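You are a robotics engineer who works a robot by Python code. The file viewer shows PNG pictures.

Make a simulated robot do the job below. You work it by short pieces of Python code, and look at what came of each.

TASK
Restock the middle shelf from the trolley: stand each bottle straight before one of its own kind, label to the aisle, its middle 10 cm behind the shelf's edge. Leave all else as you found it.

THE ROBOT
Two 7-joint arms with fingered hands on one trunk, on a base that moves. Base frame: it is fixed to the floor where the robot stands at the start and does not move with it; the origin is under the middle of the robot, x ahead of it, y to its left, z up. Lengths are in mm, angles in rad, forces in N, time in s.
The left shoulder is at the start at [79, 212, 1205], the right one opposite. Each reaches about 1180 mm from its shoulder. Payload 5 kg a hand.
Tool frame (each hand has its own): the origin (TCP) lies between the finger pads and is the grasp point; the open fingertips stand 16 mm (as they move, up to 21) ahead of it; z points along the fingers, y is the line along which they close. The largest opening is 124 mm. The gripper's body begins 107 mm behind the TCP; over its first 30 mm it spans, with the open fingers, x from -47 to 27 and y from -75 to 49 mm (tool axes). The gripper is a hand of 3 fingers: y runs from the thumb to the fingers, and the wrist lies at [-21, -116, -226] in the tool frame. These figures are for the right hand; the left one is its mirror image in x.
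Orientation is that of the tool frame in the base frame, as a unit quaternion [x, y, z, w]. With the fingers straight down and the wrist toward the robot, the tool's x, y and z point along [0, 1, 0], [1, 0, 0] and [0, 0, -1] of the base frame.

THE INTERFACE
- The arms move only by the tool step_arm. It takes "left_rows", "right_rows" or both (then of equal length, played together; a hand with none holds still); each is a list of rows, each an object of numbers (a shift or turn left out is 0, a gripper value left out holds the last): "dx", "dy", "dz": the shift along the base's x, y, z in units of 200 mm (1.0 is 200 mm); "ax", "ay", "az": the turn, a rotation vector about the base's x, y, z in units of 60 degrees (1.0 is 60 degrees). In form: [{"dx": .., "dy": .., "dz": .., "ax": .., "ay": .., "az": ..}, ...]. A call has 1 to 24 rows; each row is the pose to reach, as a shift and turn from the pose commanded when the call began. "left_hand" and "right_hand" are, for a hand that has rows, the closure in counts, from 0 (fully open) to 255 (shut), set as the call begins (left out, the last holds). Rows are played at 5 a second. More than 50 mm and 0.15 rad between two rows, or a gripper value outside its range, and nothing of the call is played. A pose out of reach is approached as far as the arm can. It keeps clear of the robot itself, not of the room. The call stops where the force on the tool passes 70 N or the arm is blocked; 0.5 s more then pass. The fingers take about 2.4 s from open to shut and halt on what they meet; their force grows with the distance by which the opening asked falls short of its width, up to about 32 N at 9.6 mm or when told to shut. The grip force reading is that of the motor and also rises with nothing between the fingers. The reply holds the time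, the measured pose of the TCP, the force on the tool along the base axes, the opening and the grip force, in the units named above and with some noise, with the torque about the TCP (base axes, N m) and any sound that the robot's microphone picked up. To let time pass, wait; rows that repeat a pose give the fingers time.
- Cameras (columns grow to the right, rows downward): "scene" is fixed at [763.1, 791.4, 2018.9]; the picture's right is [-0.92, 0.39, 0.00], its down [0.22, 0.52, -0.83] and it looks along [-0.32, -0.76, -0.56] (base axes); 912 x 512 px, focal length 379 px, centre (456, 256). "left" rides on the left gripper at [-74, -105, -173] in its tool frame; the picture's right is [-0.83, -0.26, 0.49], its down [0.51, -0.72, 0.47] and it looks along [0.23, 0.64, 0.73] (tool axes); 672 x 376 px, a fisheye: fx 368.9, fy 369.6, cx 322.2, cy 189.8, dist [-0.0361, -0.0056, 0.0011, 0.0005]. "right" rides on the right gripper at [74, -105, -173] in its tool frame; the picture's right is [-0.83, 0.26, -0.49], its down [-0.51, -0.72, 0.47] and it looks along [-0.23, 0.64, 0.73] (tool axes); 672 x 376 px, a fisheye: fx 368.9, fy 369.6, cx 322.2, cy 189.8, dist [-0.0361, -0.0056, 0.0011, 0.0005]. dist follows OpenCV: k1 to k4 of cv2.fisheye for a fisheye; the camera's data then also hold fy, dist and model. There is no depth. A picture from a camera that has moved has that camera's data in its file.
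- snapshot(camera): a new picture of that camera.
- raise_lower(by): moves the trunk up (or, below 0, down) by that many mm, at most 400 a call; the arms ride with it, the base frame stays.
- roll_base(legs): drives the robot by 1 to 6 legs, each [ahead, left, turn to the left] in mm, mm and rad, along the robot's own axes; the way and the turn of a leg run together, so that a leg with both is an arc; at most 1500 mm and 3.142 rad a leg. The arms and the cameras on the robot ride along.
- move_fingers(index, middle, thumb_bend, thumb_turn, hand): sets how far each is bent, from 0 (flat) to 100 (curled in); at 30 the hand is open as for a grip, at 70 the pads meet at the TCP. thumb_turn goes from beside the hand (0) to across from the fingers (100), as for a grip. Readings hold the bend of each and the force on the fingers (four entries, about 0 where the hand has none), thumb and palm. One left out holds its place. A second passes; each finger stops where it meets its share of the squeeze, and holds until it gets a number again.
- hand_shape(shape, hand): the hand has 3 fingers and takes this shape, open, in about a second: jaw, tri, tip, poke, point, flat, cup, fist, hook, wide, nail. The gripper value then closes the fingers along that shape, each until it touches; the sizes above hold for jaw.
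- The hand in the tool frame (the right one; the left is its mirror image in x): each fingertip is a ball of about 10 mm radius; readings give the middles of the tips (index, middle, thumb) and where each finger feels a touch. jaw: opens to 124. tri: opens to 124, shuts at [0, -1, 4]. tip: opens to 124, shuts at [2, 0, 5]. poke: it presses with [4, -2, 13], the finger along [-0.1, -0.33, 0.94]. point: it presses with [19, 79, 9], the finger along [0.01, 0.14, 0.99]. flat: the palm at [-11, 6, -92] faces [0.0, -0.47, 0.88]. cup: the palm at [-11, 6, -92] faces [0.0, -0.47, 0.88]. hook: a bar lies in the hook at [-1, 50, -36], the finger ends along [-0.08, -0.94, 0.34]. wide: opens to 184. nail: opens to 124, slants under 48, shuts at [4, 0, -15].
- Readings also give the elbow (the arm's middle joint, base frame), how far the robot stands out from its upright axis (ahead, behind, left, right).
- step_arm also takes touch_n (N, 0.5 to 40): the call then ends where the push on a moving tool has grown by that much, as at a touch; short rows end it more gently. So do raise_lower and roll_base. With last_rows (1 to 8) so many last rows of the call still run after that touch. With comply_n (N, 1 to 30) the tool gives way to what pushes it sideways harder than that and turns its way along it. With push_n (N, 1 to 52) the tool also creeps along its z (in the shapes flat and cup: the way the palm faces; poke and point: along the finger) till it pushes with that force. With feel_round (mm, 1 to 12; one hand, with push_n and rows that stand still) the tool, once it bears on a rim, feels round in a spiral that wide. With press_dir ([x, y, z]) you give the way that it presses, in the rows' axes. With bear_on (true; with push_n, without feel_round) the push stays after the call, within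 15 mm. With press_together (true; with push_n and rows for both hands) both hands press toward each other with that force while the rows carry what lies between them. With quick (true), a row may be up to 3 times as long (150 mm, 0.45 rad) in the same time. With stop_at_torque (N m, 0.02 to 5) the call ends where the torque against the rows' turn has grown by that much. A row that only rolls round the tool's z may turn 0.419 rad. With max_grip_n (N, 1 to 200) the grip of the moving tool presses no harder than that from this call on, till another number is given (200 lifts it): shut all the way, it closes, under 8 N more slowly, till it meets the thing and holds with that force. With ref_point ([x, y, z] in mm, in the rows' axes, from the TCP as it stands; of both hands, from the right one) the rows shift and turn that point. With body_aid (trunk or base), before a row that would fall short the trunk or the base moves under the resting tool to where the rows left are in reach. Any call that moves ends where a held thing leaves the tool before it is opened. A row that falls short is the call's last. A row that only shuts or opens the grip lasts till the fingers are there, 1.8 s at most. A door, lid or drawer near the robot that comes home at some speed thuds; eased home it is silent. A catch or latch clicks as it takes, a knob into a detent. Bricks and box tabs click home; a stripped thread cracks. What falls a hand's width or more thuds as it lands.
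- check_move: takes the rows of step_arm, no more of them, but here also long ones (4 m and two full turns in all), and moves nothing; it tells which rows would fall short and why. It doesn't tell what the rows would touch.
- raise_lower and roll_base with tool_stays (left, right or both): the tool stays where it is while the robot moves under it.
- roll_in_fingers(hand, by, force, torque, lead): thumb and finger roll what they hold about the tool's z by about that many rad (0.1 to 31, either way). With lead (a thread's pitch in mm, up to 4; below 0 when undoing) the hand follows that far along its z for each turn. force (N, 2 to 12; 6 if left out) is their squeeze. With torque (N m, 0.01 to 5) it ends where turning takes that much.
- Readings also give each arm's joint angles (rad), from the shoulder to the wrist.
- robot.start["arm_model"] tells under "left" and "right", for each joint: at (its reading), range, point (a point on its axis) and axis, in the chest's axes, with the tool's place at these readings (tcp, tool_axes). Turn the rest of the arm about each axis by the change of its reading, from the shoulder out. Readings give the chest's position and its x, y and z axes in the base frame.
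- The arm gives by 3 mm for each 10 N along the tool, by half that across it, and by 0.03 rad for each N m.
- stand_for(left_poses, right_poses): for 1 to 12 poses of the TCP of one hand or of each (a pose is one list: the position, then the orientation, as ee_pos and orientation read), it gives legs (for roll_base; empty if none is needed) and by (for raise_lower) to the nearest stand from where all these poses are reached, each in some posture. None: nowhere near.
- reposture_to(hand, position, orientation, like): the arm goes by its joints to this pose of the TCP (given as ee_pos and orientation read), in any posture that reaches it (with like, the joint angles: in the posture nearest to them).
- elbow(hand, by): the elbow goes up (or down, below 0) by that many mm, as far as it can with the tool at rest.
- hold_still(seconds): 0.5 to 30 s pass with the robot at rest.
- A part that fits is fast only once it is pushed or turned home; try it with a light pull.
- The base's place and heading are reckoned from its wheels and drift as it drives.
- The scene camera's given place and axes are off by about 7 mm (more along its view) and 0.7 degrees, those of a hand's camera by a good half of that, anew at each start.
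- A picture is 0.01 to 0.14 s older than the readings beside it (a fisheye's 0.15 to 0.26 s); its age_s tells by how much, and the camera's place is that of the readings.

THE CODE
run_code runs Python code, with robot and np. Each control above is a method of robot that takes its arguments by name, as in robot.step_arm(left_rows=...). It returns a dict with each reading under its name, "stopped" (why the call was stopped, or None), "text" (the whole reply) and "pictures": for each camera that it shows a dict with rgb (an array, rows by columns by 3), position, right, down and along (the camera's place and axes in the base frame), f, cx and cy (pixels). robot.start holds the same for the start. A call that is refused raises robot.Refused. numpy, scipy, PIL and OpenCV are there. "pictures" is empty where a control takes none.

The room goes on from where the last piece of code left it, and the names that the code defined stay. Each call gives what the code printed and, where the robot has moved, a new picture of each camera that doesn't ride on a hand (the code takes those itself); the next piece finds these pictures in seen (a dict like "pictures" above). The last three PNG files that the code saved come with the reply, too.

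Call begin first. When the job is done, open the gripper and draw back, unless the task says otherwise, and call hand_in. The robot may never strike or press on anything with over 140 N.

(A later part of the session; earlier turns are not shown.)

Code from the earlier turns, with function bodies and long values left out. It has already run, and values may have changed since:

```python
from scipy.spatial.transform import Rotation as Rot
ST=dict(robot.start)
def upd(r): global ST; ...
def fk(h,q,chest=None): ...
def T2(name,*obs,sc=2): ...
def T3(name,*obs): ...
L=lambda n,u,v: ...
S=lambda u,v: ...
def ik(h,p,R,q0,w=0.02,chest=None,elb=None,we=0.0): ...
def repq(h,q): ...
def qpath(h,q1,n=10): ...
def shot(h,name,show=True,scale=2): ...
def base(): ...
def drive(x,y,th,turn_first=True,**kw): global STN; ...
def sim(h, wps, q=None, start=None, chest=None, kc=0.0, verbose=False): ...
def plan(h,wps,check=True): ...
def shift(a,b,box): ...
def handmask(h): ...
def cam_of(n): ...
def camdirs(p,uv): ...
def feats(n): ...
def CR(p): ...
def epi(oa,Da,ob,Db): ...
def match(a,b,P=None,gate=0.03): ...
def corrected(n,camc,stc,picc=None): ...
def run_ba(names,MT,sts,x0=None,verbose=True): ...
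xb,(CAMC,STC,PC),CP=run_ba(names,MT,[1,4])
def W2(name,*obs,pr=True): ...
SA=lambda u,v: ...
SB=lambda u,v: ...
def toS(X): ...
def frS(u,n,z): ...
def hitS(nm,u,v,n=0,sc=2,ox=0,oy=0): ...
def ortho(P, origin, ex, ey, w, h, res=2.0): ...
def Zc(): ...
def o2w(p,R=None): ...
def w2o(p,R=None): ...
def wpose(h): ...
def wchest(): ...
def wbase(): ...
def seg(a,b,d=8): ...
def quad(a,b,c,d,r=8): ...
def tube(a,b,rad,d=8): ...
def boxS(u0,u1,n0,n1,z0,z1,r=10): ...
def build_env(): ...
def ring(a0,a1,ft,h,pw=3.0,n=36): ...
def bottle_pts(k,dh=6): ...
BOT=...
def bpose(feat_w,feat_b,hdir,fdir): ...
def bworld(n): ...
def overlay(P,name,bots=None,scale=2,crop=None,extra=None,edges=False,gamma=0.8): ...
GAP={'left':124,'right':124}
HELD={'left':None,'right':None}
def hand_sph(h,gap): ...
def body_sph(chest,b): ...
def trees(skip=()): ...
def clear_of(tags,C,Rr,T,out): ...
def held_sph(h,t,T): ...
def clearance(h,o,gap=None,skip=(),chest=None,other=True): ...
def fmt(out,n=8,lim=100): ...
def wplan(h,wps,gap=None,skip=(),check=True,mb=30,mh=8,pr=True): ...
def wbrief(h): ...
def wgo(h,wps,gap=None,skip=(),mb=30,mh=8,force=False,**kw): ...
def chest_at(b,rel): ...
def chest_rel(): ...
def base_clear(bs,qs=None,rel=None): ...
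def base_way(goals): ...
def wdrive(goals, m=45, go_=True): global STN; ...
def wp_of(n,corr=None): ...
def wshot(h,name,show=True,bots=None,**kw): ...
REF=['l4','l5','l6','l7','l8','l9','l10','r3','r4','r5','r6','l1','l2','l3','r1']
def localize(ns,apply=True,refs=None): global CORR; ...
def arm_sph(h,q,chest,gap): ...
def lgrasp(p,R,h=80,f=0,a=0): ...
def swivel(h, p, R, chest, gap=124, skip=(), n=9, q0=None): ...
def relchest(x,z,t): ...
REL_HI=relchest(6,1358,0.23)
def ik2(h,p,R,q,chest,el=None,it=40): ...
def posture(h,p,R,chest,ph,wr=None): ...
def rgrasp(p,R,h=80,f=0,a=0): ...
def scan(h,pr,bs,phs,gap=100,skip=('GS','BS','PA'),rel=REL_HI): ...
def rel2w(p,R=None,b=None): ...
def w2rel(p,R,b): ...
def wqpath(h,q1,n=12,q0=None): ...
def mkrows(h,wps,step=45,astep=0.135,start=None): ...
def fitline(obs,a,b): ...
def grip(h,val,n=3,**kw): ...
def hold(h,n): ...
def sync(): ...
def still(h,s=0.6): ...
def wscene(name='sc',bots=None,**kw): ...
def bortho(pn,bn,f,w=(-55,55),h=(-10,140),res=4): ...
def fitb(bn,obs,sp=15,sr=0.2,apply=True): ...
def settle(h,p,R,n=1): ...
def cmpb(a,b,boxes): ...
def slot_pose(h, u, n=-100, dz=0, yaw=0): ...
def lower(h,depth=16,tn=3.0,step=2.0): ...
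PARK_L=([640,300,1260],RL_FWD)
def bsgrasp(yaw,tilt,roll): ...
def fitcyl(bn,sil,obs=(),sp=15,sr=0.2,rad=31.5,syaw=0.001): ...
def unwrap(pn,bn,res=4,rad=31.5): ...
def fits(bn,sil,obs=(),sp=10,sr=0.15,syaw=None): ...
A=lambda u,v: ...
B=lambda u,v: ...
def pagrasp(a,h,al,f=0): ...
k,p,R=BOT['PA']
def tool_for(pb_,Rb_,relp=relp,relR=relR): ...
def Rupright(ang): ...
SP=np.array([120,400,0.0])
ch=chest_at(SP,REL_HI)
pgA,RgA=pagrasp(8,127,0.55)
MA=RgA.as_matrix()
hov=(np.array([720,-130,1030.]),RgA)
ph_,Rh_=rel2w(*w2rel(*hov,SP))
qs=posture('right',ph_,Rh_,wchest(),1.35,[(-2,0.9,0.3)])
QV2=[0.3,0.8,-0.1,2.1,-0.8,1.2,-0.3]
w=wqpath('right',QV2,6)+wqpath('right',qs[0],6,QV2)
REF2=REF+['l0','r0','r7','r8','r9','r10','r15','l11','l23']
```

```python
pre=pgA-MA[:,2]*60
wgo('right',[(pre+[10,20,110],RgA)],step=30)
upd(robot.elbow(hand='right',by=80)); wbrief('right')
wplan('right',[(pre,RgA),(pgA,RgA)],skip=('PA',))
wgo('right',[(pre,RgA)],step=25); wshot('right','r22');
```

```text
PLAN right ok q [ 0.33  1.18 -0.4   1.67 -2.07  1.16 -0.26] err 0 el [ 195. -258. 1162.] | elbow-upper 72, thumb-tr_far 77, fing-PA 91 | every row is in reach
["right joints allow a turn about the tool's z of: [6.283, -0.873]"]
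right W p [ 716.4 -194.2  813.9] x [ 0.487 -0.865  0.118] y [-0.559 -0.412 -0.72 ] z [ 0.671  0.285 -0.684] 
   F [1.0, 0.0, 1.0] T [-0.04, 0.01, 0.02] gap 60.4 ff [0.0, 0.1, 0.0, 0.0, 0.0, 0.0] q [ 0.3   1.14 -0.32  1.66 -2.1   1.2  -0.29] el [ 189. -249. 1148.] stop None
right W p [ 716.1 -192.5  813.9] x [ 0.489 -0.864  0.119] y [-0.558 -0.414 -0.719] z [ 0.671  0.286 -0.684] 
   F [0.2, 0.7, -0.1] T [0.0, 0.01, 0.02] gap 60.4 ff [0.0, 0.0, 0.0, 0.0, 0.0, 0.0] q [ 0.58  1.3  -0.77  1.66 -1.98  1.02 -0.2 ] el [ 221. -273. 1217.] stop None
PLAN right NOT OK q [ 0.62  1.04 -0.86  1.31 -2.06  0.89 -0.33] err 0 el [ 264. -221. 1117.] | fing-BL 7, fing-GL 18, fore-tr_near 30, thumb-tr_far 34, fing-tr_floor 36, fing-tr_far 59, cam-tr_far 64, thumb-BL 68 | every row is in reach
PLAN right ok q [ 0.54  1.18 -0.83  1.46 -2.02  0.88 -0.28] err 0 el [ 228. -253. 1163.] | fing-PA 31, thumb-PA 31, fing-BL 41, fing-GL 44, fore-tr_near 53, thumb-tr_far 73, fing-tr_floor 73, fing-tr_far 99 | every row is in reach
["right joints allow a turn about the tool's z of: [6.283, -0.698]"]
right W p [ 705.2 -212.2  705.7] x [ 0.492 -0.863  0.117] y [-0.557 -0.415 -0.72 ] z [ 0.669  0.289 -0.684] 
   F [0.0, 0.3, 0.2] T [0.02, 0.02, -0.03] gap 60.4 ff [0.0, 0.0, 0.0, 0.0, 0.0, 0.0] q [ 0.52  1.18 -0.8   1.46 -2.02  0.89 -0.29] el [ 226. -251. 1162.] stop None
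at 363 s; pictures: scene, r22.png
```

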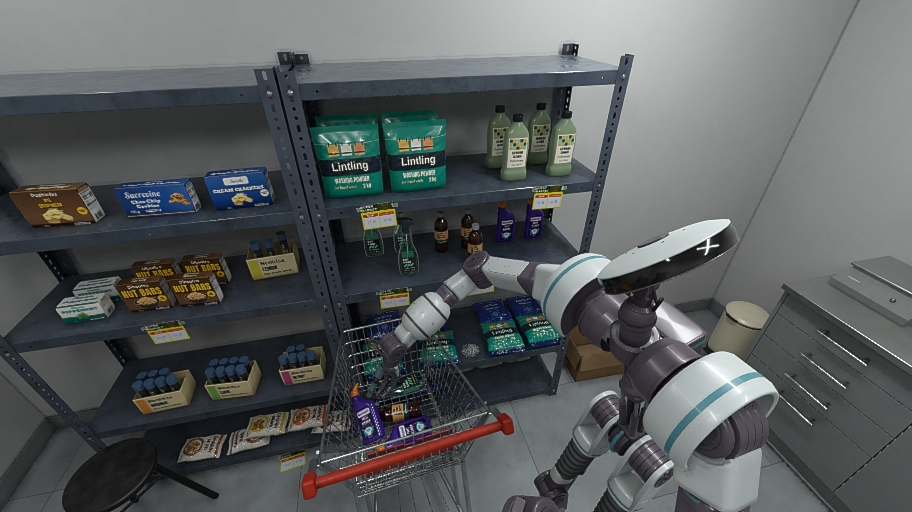

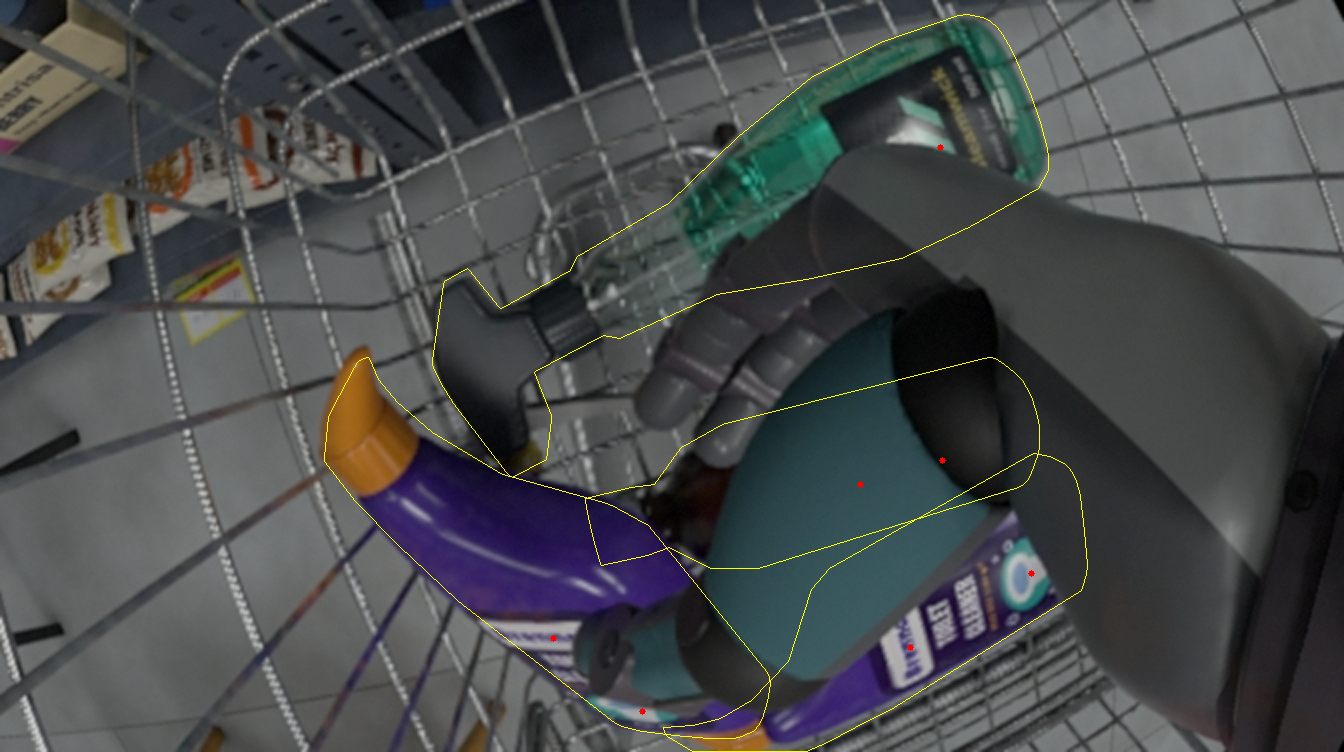

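```python
upd(robot.elbow(hand='right',by=50)); wbrief('right')
wgo('right',[(pgA,RgA)],step=10,touch_n=4,mh=3); settle('right',pgA,RgA); wshot('right','r23',bots=['PA'])
grip('right',255,n=10); wshot('right','r24',bots=['PA']); print(ST.get('right_touch'))
```

```text
right W p [ 705.9 -212.6  706.9] x [ 0.488 -0.864  0.121] y [-0.558 -0.416 -0.719] z [ 0.672  0.283 -0.685] 
   F [0.1, -0.7, 0.1] T [0.0, 0.0, -0.01] gap 60.4 ff [0.0, 0.0, 0.1, 0.1, 0.1, 0.0] q [ 0.88  1.25 -1.3   1.47 -1.92  0.75 -0.2 ] el [ 258. -266. 1211.] stop None
PLAN right ok q [ 0.89  1.11 -1.3   1.31 -1.92  0.75 -0.24] err 0 el [ 298. -235. 1168.] | fing-BL 7, fing-PA 10, thumb-PA 12, fing-GL 18, thumb-tr_far 34, fing-tr_floor 36, fore-tr_near 55, palm-PA 59 | every row is in reach
["right joints allow a turn about the tool's z of: [6.283, -0.698]"]
right W p [ 744.  -193.8  663.7] x [ 0.49  -0.863  0.12 ] y [-0.556 -0.416 -0.719] z [ 0.671  0.286 -0.684] 
   F [-0.1, -0.9, -0.3] T [0.03, -0.01, 0.0] gap 60.4 ff [0.0, 0.1, 0.0, 0.0, 0.0, 0.0] q [ 0.89  1.12 -1.3   1.32 -1.92  0.75 -0.24] el [ 298. -236. 1167.] stop None
["right joints allow a turn about the tool's z of: [6.283, -0.698]"]
right gap 39.9 gf 32.1 ff [19.0, 9.7, 0.0, 0.1, 28.8, 0.0] F [-0.3, -0.7, 0.6] T [-0.01, -0.02, 0.02] tips [[7.6, 32.4, 5.6], [-16.2, 33.0, 3.7], [0.2, -27.8, 2.8]] stop None
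[[8.6, 24.9, 3.9], [-15.7, 26.0, 4.8], [-0.3, -18.7, 3.4]]
at 372 s; pictures: scene, r23.png, r24.png
```

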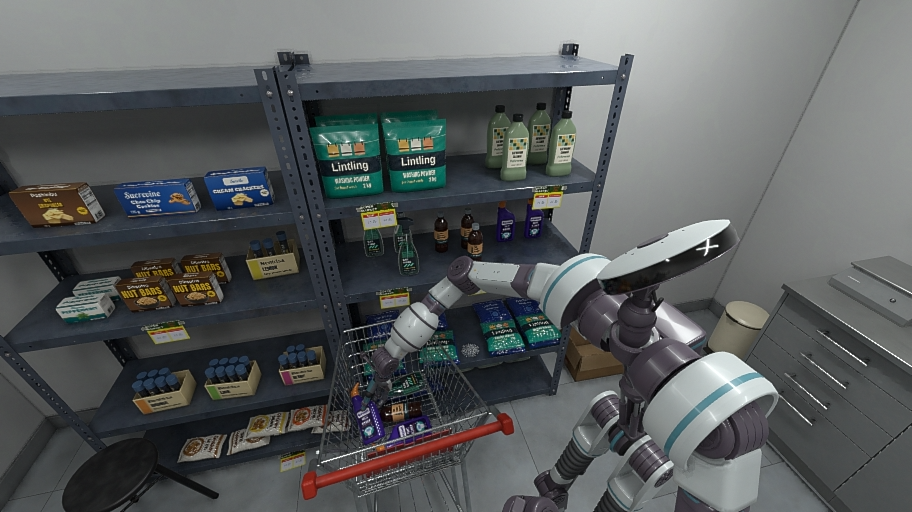

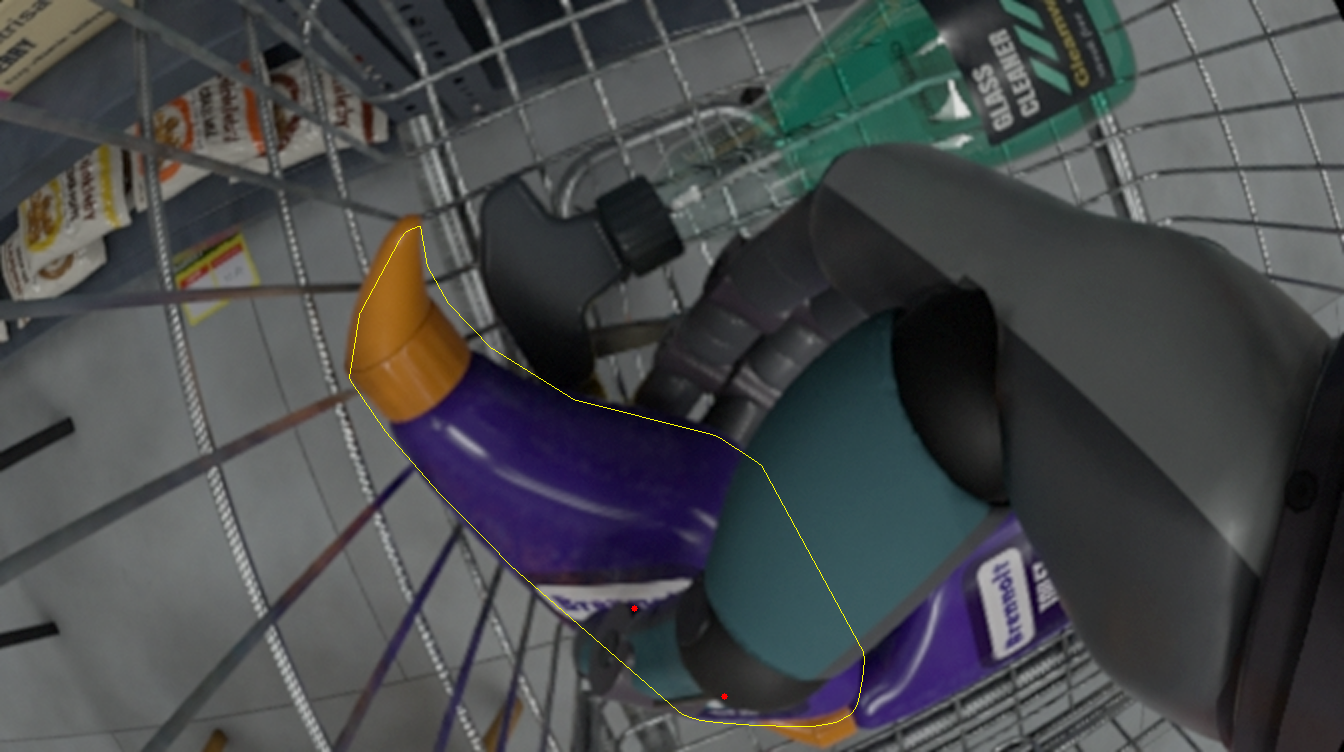

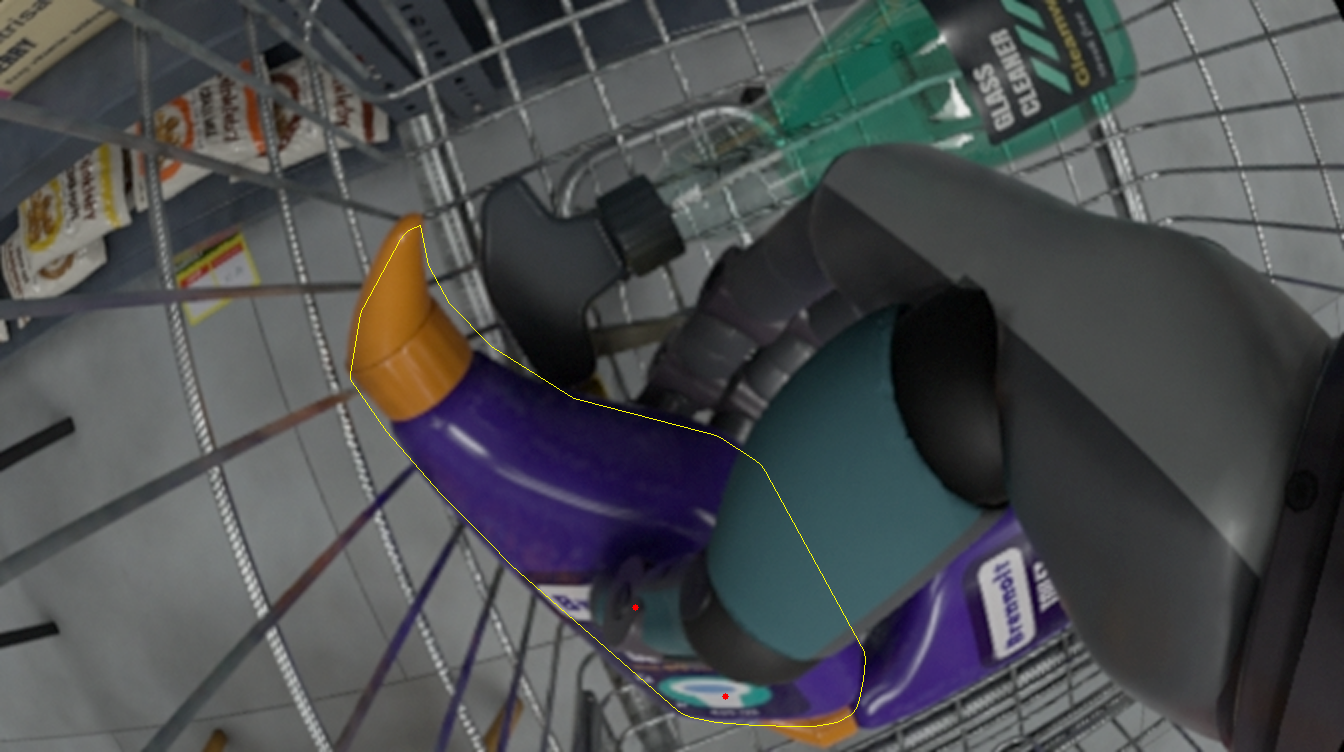

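```python
hold('right','PA'); p,R=wpose('right')
wgo('right',[(p+[-18,0,60],R)],step=6,mh=-25); still('right'); sync(); wshot('right','r25');
```

```text
PLAN right ok q [ 0.91  1.23 -1.28  1.49 -1.94  0.81 -0.17] err 0 el [ 270. -260. 1209.] | held-tr_far 4, held-PB 6, held-BL 18, held-tr_floor 26, fing-BL 27, held-GL 39, fing-GL 40, thumb-tr_far 46 | every row is in reach
["right joints allow a turn about the tool's z of: [6.283, -0.698]"]
right W p [ 726.1 -195.2  724.3] x [ 0.483 -0.868  0.118] y [-0.56  -0.409 -0.72 ] z [ 0.673  0.282 -0.683] 
   F [-0.5, 0.3, -5.2] T [-0.21, 0.06, -0.01] gap 39.2 ff [19.8, 10.3, 0.1, 0.1, 26.1, 0.1] q [ 0.9   1.23 -1.27  1.48 -1.94  0.81 -0.17] el [ 268. -259. 1207.] stop None
right mean F [0.0, 0.5, -5.0] T [-0.21, 0.07, 0.03] gap 39.2 ff [19.8, 10.3, 0.0, 0.0, 26.1, 0.0]
at 376 s; pictures: scene, r25.png
```

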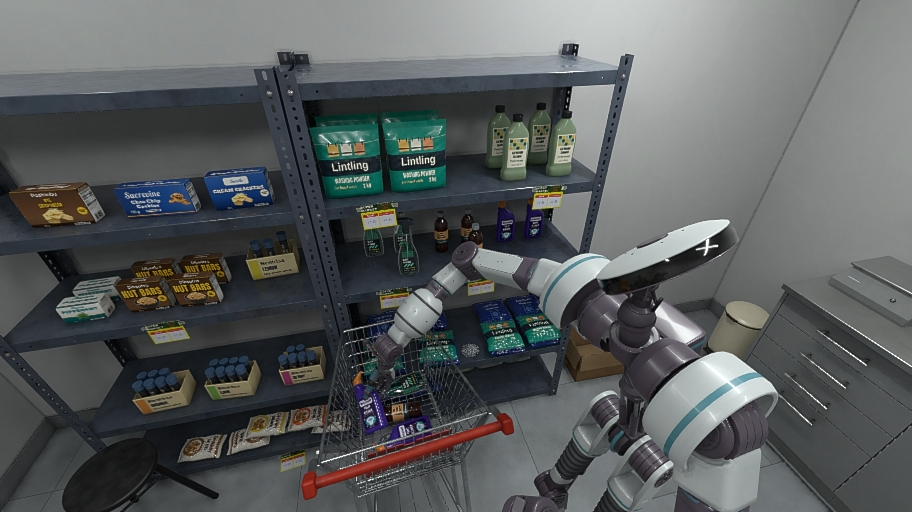

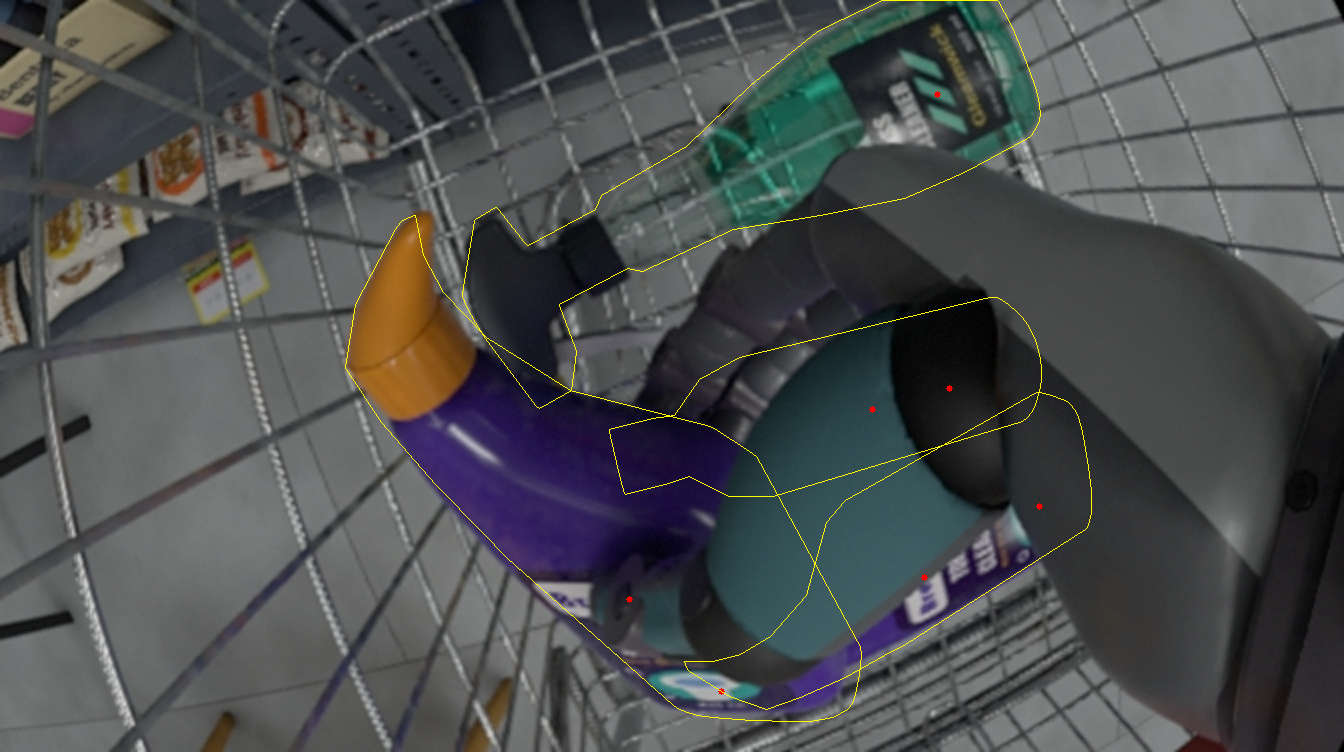

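```python
p,R=wpose('right'); Rr=Rot.from_rotvec([-0.35,0,0])*R
wgo('right',[([725,-150,850],Rr)],step=15,astep=0.04); still('right')
upd(robot.elbow(hand='right',by=-100)); wbrief('right')
wgo('right',[([730,-90,1110],Rr)],step=20); still('right'); sync(); wshot('right','r26')
HB=np.array([-450,620,-0.45])
wdrive([(-250,520,0.0),HB],go_=False)
```

```text
PLAN right ok q [ 1.03  1.28 -1.27  1.85 -2.35  1.27  0.19] err 0 el [ 272. -269. 1240.] | held-tr_far 24, held-PB 42, held-BL 64, thumb-tr_far 66, fing-BL 80, held-tr_floor 82, fing-tr_far 82, held-GL 95 | every row is in reach
["right joints allow a turn about the tool's z of: [6.283, -0.698]"]
right W p [ 726.5 -151.   849.7] x [ 0.484 -0.774  0.409] y [-0.56  -0.633 -0.534] z [ 0.673  0.029 -0.739] 
   F [-0.7, 0.5, -5.0] T [-0.13, 0.08, 0.0] gap 38.9 ff [19.5, 9.9, 0.0, 0.1, 26.3, 0.0] q [ 1.03  1.28 -1.28  1.85 -2.36  1.27  0.19] el [ 271. -269. 1238.] stop None
right mean F [0.2, 0.5, -5.2] T [-0.19, 0.03, 0.03] gap 38.9 ff [19.6, 9.9, 0.1, 0.1, 26.3, 0.0]
right W p [ 726.2 -150.6  850.2] x [ 0.482 -0.775  0.409] y [-0.562 -0.631 -0.535] z [ 0.673  0.028 -0.739] 
   F [0.5, 1.2, -4.9] T [-0.14, 0.01, -0.02] gap 38.4 ff [18.4, 11.5, 0.1, 0.1, 26.7, 0.0] q [ 0.49  1.12 -0.57  1.84 -2.49  1.45 -0.01] el [ 230. -240. 1143.] stop None
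PLAN right ok q [ 0.95  1.22 -0.63  2.09 -2.17  1.86  0.05] err 0 el [ 284. -263. 1234.] | held-tr_far 48, thumb-tr_far 87, elbow-upper 95 | every row is in reach
["right joints allow a turn about the tool's z of: [4.363, -1.047]"]
right W p [ 729.2  -88.  1109.9] x [ 0.481 -0.775  0.41 ] y [-0.561 -0.631 -0.536] z [ 0.674  0.027 -0.738] 
   F [-0.3, -0.4, -5.9] T [-0.13, 0.05, 0.0] gap 38.3 ff [18.5, 11.4, 0.0, 0.0, 26.8, 0.0] q [ 0.91  1.2  -0.57  2.1  -2.19  1.89  0.04] el [ 285. -258. 1222.] stop None
right mean F [0.2, 0.4, -5.3] T [-0.16, 0.08, 0.03] gap 38.3 ff [18.5, 11.3, 0.0, 0.0, 26.9, 0.0]
DRIVE NOT OK held-tr_near 42, held-handle 57, held-tr_back 70, Relbow-upper 104, Relbow-posts 122, held-tr_far 123, Relbow-tags 130, held-seat 138
at 385 s; pictures: scene, r26.png
```

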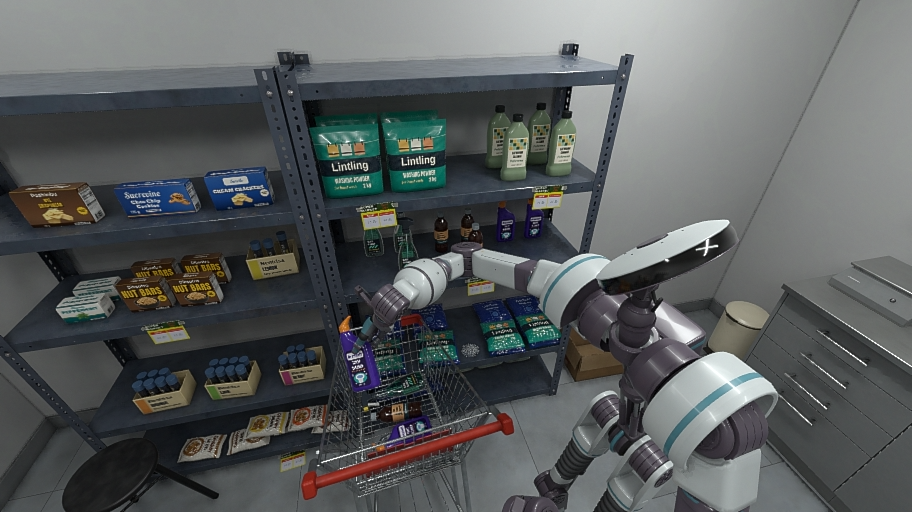

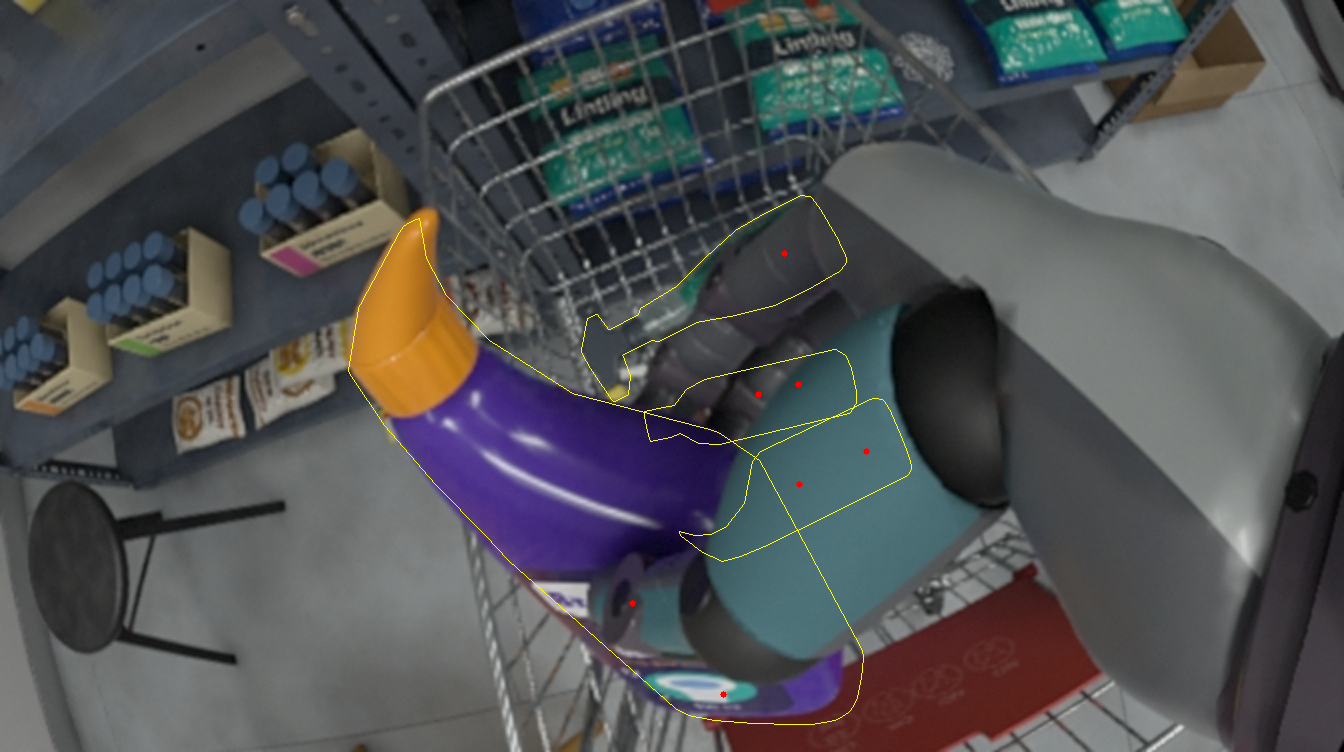

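```python
wdrive([(-260,430,0.0),HB]); sync()
nme,relp,relR=HELD['right']; bh=wbase()[2]
pbH,_=rel2w([700,-60,980],Rot.identity()); RbH=Rupright(bh+np.radians(115))
ptH,RtH=tool_for(pbH,RbH,relp,relR); print(ptH)
q0=np.array(ST['right_joint angles']); print(q0)
for ph in(0.5,1.0,1.5):
    for q in posture('right',ptH,RtH,wchest(),ph,[(0,-0.8,-1.8),(-1,-0.8,-1),(-2.5,0.8,0.8)]): print(ph,q.round(2))
```

```text
DRIVE ok Relbow-tags 58, held-tr_near 58, Relbow-posts 65, Rupper-posts 82, Rfore-posts 82, Relbow-upper 86, Rupper-tags 90, Rfore-tags 90
base W [-261.039  432.208   -0.011] stopped None []
base W [-447.505  620.986   -0.464] stopped None []
[ 139.543  254.369 1108.536]
[ 0.906  1.201 -0.569  2.098 -2.194  1.892  0.035]
at 390 s; pictures: scene
```

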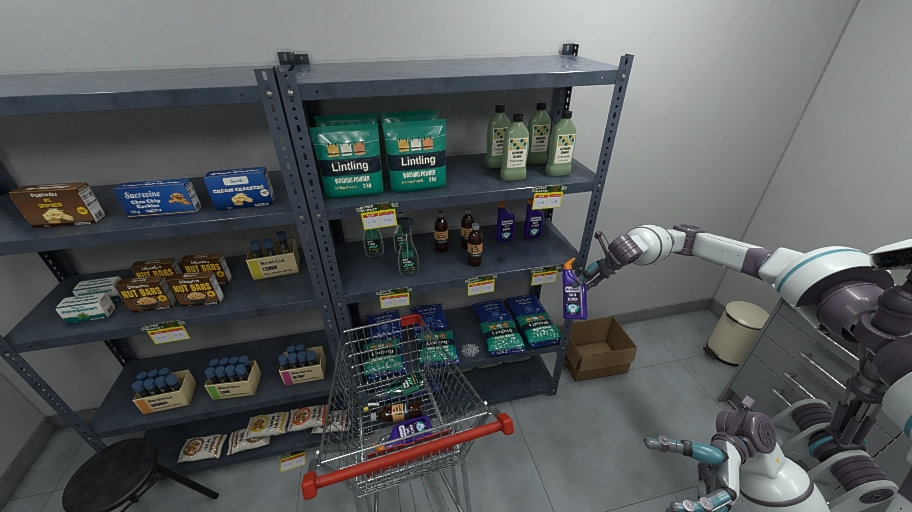

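```python
def allpost(h,p,R,ch,ph):
    return posture(h,p,R,ch,ph,[(a,b,c) for a in(-2,0,2) for b in(-0.9,0.9) for c in(-2.2,0,2.2)])
for ang in(115,140,160):
    ptH,RtH=tool_for(pbH,Rupright(bh+np.radians(ang)),relp,relR)
    for ph in(0.4,1.0,1.6):
        for q in allpost('right',ptH,RtH,wchest(),ph): print(ang,ph,q.round(2))
```

```text
115 0.4 [ 0.61  0.22 -0.58  2.2  -0.46 -1.61  1.95]
115 0.4 [ 0.61  0.22 -0.58  2.2   2.68  1.61 -1.19]
115 1.0 [ 1.01  0.58 -1.05  2.2  -0.15 -1.78  2.48]
140 0.4 [ 0.53  0.31 -0.35  2.23  0.06 -1.29  1.6 ]
140 1.0 [ 0.86  0.74 -0.83  2.23  0.11 -1.24  2.18]
140 1.6 [ 1.59  0.91 -1.69  2.23  0.13 -1.17  2.76]
160 0.4 [ 0.55  0.34 -0.2   2.13 -2.59  1.18 -1.94]
160 0.4 [ 0.55  0.34 -0.2   2.13  0.55 -1.18  1.2 ]
160 1.0 [ 0.8   0.8  -0.68  2.13 -2.61  0.89 -1.4 ]
160 1.0 [ 0.8   0.8  -0.67  2.13  0.53 -0.89  1.74]
160 1.6 [ 1.56  1.02 -1.62  2.13  0.27 -0.67  2.46]
at 390 s; pictures: none, as the robot has not moved
```

```python
pbH,_=rel2w([730,0,990],Rot.identity()); RbH=Rupright(bh+np.radians(158))
ptH,RtH=tool_for(pbH,RbH,relp,relR)
qH=[q for q in allpost('right',ptH,RtH,wchest(),1.0) if q[5]>0][0]; print(qH)
w=wqpath('right',qH,12)
for a,b in w: print(a.round(),(b*relR).as_matrix()[:,1].round(2))
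wplan('right',w)
pgl,Rgl=lgrasp(pbH,RbH,66,3); print(pgl)
for ph in(0.2,0.6): print(posture('left',pgl,Rgl,wchest(),ph,[(0,-0.8,2)]),posture('left',pgl+RbH.as_matrix()[:,2]*110,Rgl,wchest(),ph,[(0,-0.8,2)]))
```

```text
[ 0.959  0.701 -0.834  2.063 -2.726  0.962 -1.259]
[ -77.  -61. 1098.] [-0.17 -0.66  0.73]
[ -41.  -39. 1090.] [-0.1  -0.67  0.74]
[  -7.  -14. 1085.] [-0.03 -0.66  0.75]
[  25.   13. 1082.] [ 0.04 -0.63  0.78]
[  55.   42. 1081.] [ 0.09 -0.59  0.8 ]
[  83.   73. 1081.] [ 0.14 -0.53  0.84]
[ 109.  105. 1084.] [ 0.16 -0.46  0.87]
[ 131.  140. 1088.] [ 0.17 -0.37  0.91]
[ 152.  175. 1094.] [ 0.16 -0.28  0.95]
[ 169.  211. 1101.] [ 0.13 -0.19  0.97]
[ 184.  249. 1109.] [ 0.07 -0.09  0.99]
[ 196.  286. 1119.] [-0.  0.  1.]
PLAN right ok q [ 1.22  0.82 -1.16  2.06 -2.77  0.87 -0.98] err 0 el [-398.   -8. 1169.] |  | every row is in reach
[ 203.444  296.775 1056.   ]
[array([ 0.414,  0.081, -0.603,  1.894, -1.087, -0.99 ,  2.631])] [array([ 0.228,  0.195, -0.623,  2.136, -1.113, -1.033,  2.621])]
[array([ 0.631,  0.31 , -0.897,  1.894, -0.951, -1.276,  2.824])] [array([ 0.475,  0.438, -0.917,  2.136, -1.012, -1.35 ,  2.81 ])]
at 390 s; pictures: scene
```

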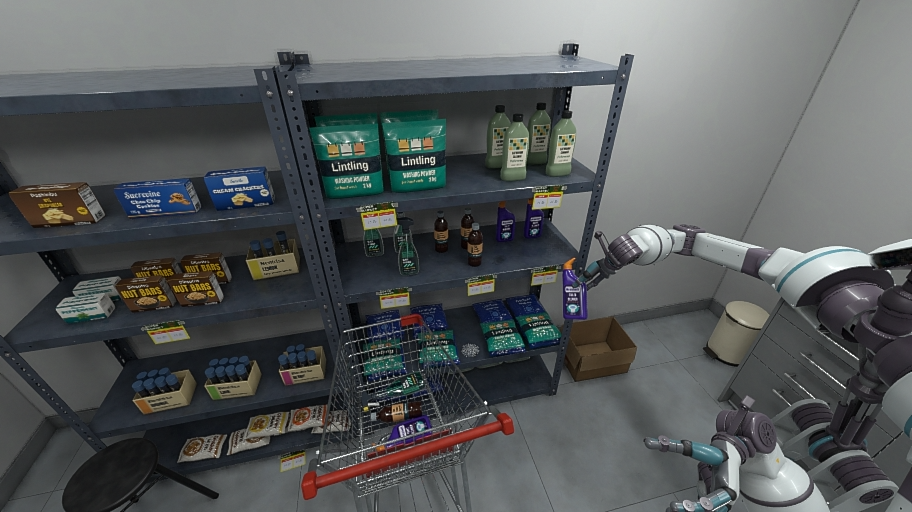

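```python
wgo('right',w,step=25,astep=0.06); still('right'); sync()
wdrive([wbase()+[-80,0,0]]); sync()
k,p,R=BOT['PA']; pgl,Rgl=lgrasp(p,R,66,3); fl=R.as_matrix()[:,2]; al=R.as_matrix()[:,0]
grip('left',0,n=2)
Rv=Rot.from_rotvec([0,0,-0.5])*Rgl
wgo('left',[(pgl+fl*140-al*150+[0,0,60],Rv),(pgl+fl*150-al*90+[0,0,10],Rv)]); wshot('left','l34',bots=['PA'])
wgo('left',[(pgl+fl*110,Rgl)]); sync(); wshot('left','l35',bots=['PA']);
```

```text
PLAN right ok q [ 1.22  0.82 -1.16  2.06 -2.77  0.87 -0.98] err 0 el [-398.   -8. 1169.] |  | every row is in reach
["right joints allow a turn about the tool's z of: [5.585, -2.793]"]
right W p [ 197.3  287.1 1118.2] x [0.397 0.34  0.852] y [ 0.658 -0.753 -0.007] z [ 0.639  0.564 -0.523] 
   F [0.1, -0.1, -5.3] T [-0.08, 0.06, 0.0] gap 38.7 ff [17.2, 11.8, 0.0, 0.0, 28.8, 0.0] q [ 1.06  0.76 -0.96  2.06 -2.74  0.92 -1.14] el [-403.   17. 1116.] stop None
right mean F [-0.8, 0.4, -4.8] T [-0.04, 0.08, -0.03] gap 38.7 ff [17.2, 11.8, 0.1, 0.0, 28.7, 0.0]
DRIVE ok 
base W [-529.021  622.041   -0.464] stopped None []
left gap 121.0 gf 0.0 ff [0.1, 0.0, 0.0, 0.1, 0.1, 0.0] F [-0.1, -0.6, -0.3] T [0.01, -0.01, -0.01] tips [[-9.5, 69.0, 3.6], [15.3, 71.3, 4.6], [0.7, -72.4, 2.2]] stop None
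PLAN left ok q [ 0.11  0.5  -0.24  2.21 -0.18 -0.43  2.18] err 0 el [-326. 1005.  925.] |  | every row is in reach
["left joints allow a turn about the tool's z of: [6.283, -2.269]"]
left W p [  94.   470.6 1065.6] x [ 0.     0.005 -1.   ] y [0.976 0.216 0.002] z [ 0.216 -0.976 -0.005] 
   F [-1.0, -0.1, -0.5] T [-0.04, 0.0, 0.03] gap 121.0 ff [0.0, 0.0, 0.1, 0.1, 0.1, 0.0] q [ 0.16  0.64 -0.35  2.21 -0.43 -0.47  2.53] el [-282. 1045.  961.] stop None
PLAN left ok q [ 0.05 -0.14 -0.37  2.13 -1.14 -0.66  2.38] err 0 el [-491.  753.  881.] | thumb-otherarm 84, fing-held2 86, thumb-held2 87 | every row is in reach
["left joints allow a turn about the tool's z of: [4.538, -2.094]"]
left W p [  52.7  379.5 1054.2] x [-0.002  0.009 -1.   ] y [0.749 0.663 0.004] z [ 0.663 -0.749 -0.008] 
   F [-0.5, -0.4, -0.2] T [0.0, 0.03, -0.02] gap 121.0 ff [0.0, 0.0, 0.0, 0.0, 0.0, 0.0] q [ 0.18  0.13 -0.56  2.13 -1.13 -0.96  2.57] el [-387.  831.  873.] stop None
at 408 s; pictures: scene, l34.png, l35.png
```

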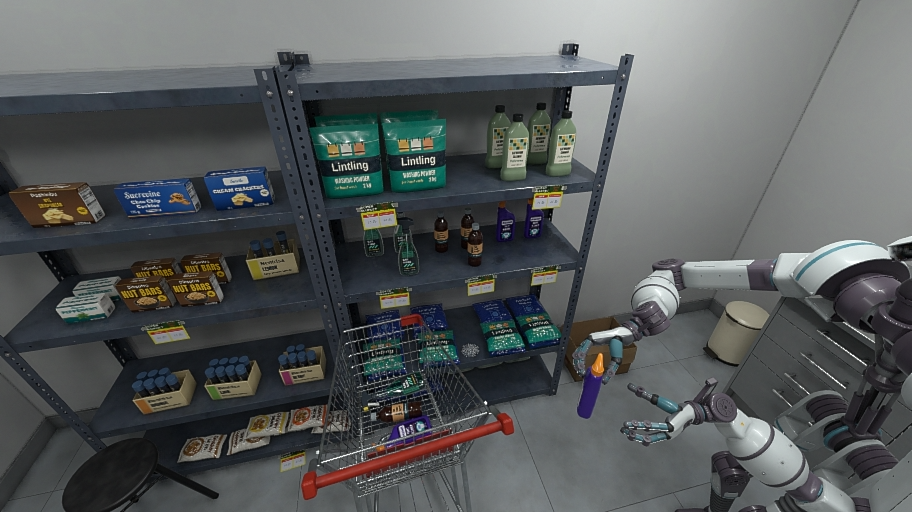

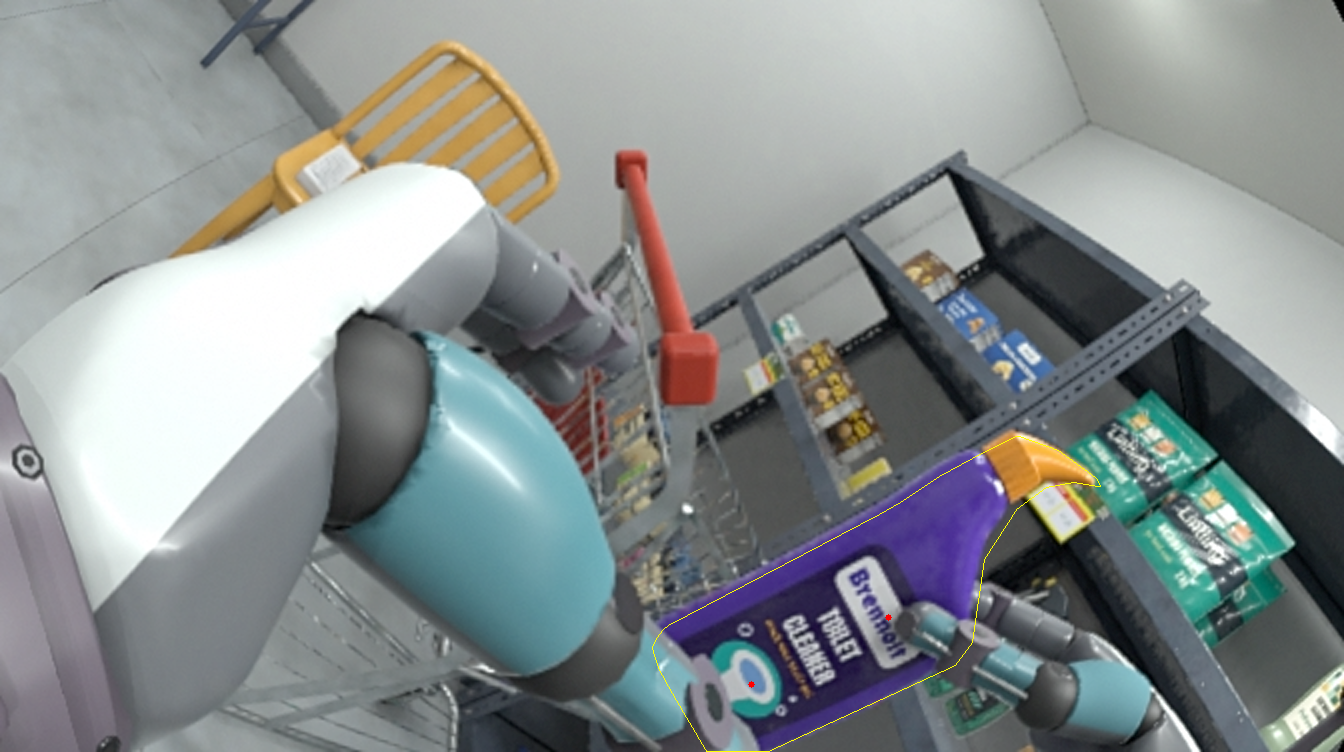

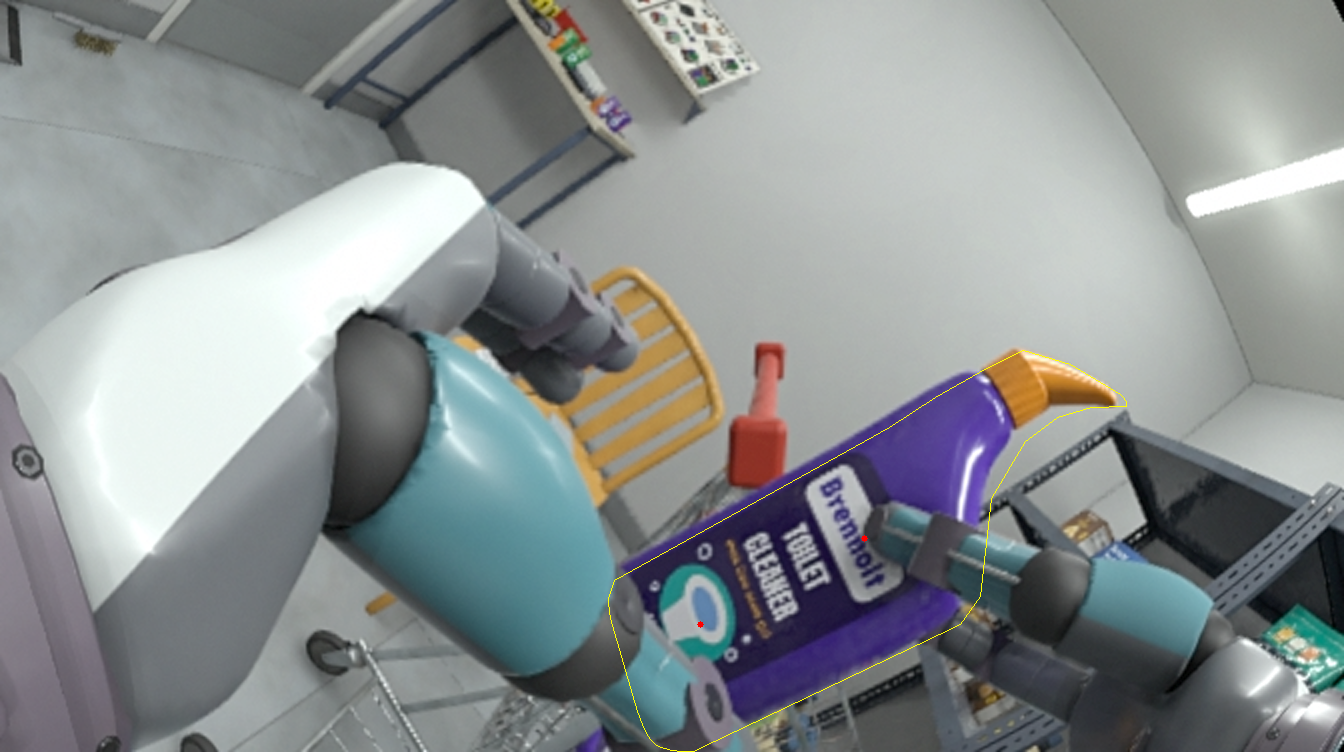

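```python
fitb('PA',[('l35','brand',852,533),('l35','blue',707,604),('l35','toilet',801,557),('l35','clean',770,577),('l35','tip',1114,403),('l35','capb',1001,398),('l34','brand',877,612),('l34','blue',755,676),('l34','toilet',837,636),('l34','clean',809,651),('l34','tip',1096,482),('l34','capb',999,473)])
hold('right','PA')
k,p,R=BOT['PA']; pgl,Rgl=lgrasp(p,R,70,3); fl=R.as_matrix()[:,2]
wgo('left',[(pgl+fl*60,Rgl)]); wgo('left',[(pgl,Rgl)],touch_n=4,step=20)
settle('left',pgl,Rgl); wshot('left','l36',bots=['PA'])
```

```text
fit PA shift [-6.4 -2.9  1.1] rot deg [-0.2  5.7 -1.4] sd [0.9 0.3 0.8] [0.6 2.7 0.4] res [ 0.5 -0.2 -2.5  1.9  1.8  0.3 -0.9 -0.5  0.7 -1.3 -0.9  0.3  1.8  0.7 -1.1 -1.2  1.5 -1.2  0.2 -1.5 -1.2  0.1 -0.3  2.1]
   base [131.1 303.5 986.1] up [-0.012 -0.022  1.   ] label [-0.732  0.681  0.006]
PLAN left ok q [ 0.26  0.01 -0.55  2.   -1.24 -0.99  2.58] err 0 el [-375.  767.  874.] | fing-held2 43, thumb-held2 45, thumb-otherarm 63, cam-otherarm 74, fing-otherarm 80 | every row is in reach
["left joints allow a turn about the tool's z of: [4.538, -1.92]"]
left W p [  84.8  345.4 1054. ] x [ 0.011  0.02  -1.   ] y [0.683 0.73  0.022] z [ 0.73  -0.683 -0.006] 
   F [0.3, 0.0, -0.7] T [0.01, -0.03, 0.01] gap 121.0 ff [0.0, 0.1, 0.1, 0.1, 0.1, 0.1] q [ 0.3   0.07 -0.6   2.   -1.21 -1.05  2.62] el [-350.  782.  878.] stop None
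PLAN left ok q [ 0.4   0.   -0.57  1.86 -1.2  -1.02  2.62] err 0 el [-321.  737.  884.] | fing-held2 19, thumb-held2 20, thumb-otherarm 49, cam-otherarm 50, palm-held2 67, fing-otherarm 68, palm-otherarm 73, wrist-otherarm 95 | every row is in reach
["left joints allow a turn about the tool's z of: [6.283, -1.92]"]
left W p [ 128.6  302.6 1058.6] x [ 0.011  0.02  -1.   ] y [0.683 0.73  0.022] z [ 0.73  -0.683 -0.006] 
   F [-0.4, -0.3, -0.4] T [0.0, 0.07, -0.01] gap 121.0 ff [0.0, 0.0, 0.0, 0.0, 0.0, 0.0] q [ 0.41  0.02 -0.58  1.86 -1.19 -1.04  2.62] el [-310.  739.  885.] stop None
["left joints allow a turn about the tool's z of: [6.283, -1.92]"]
at 413 s; pictures: scene, l36.png
```

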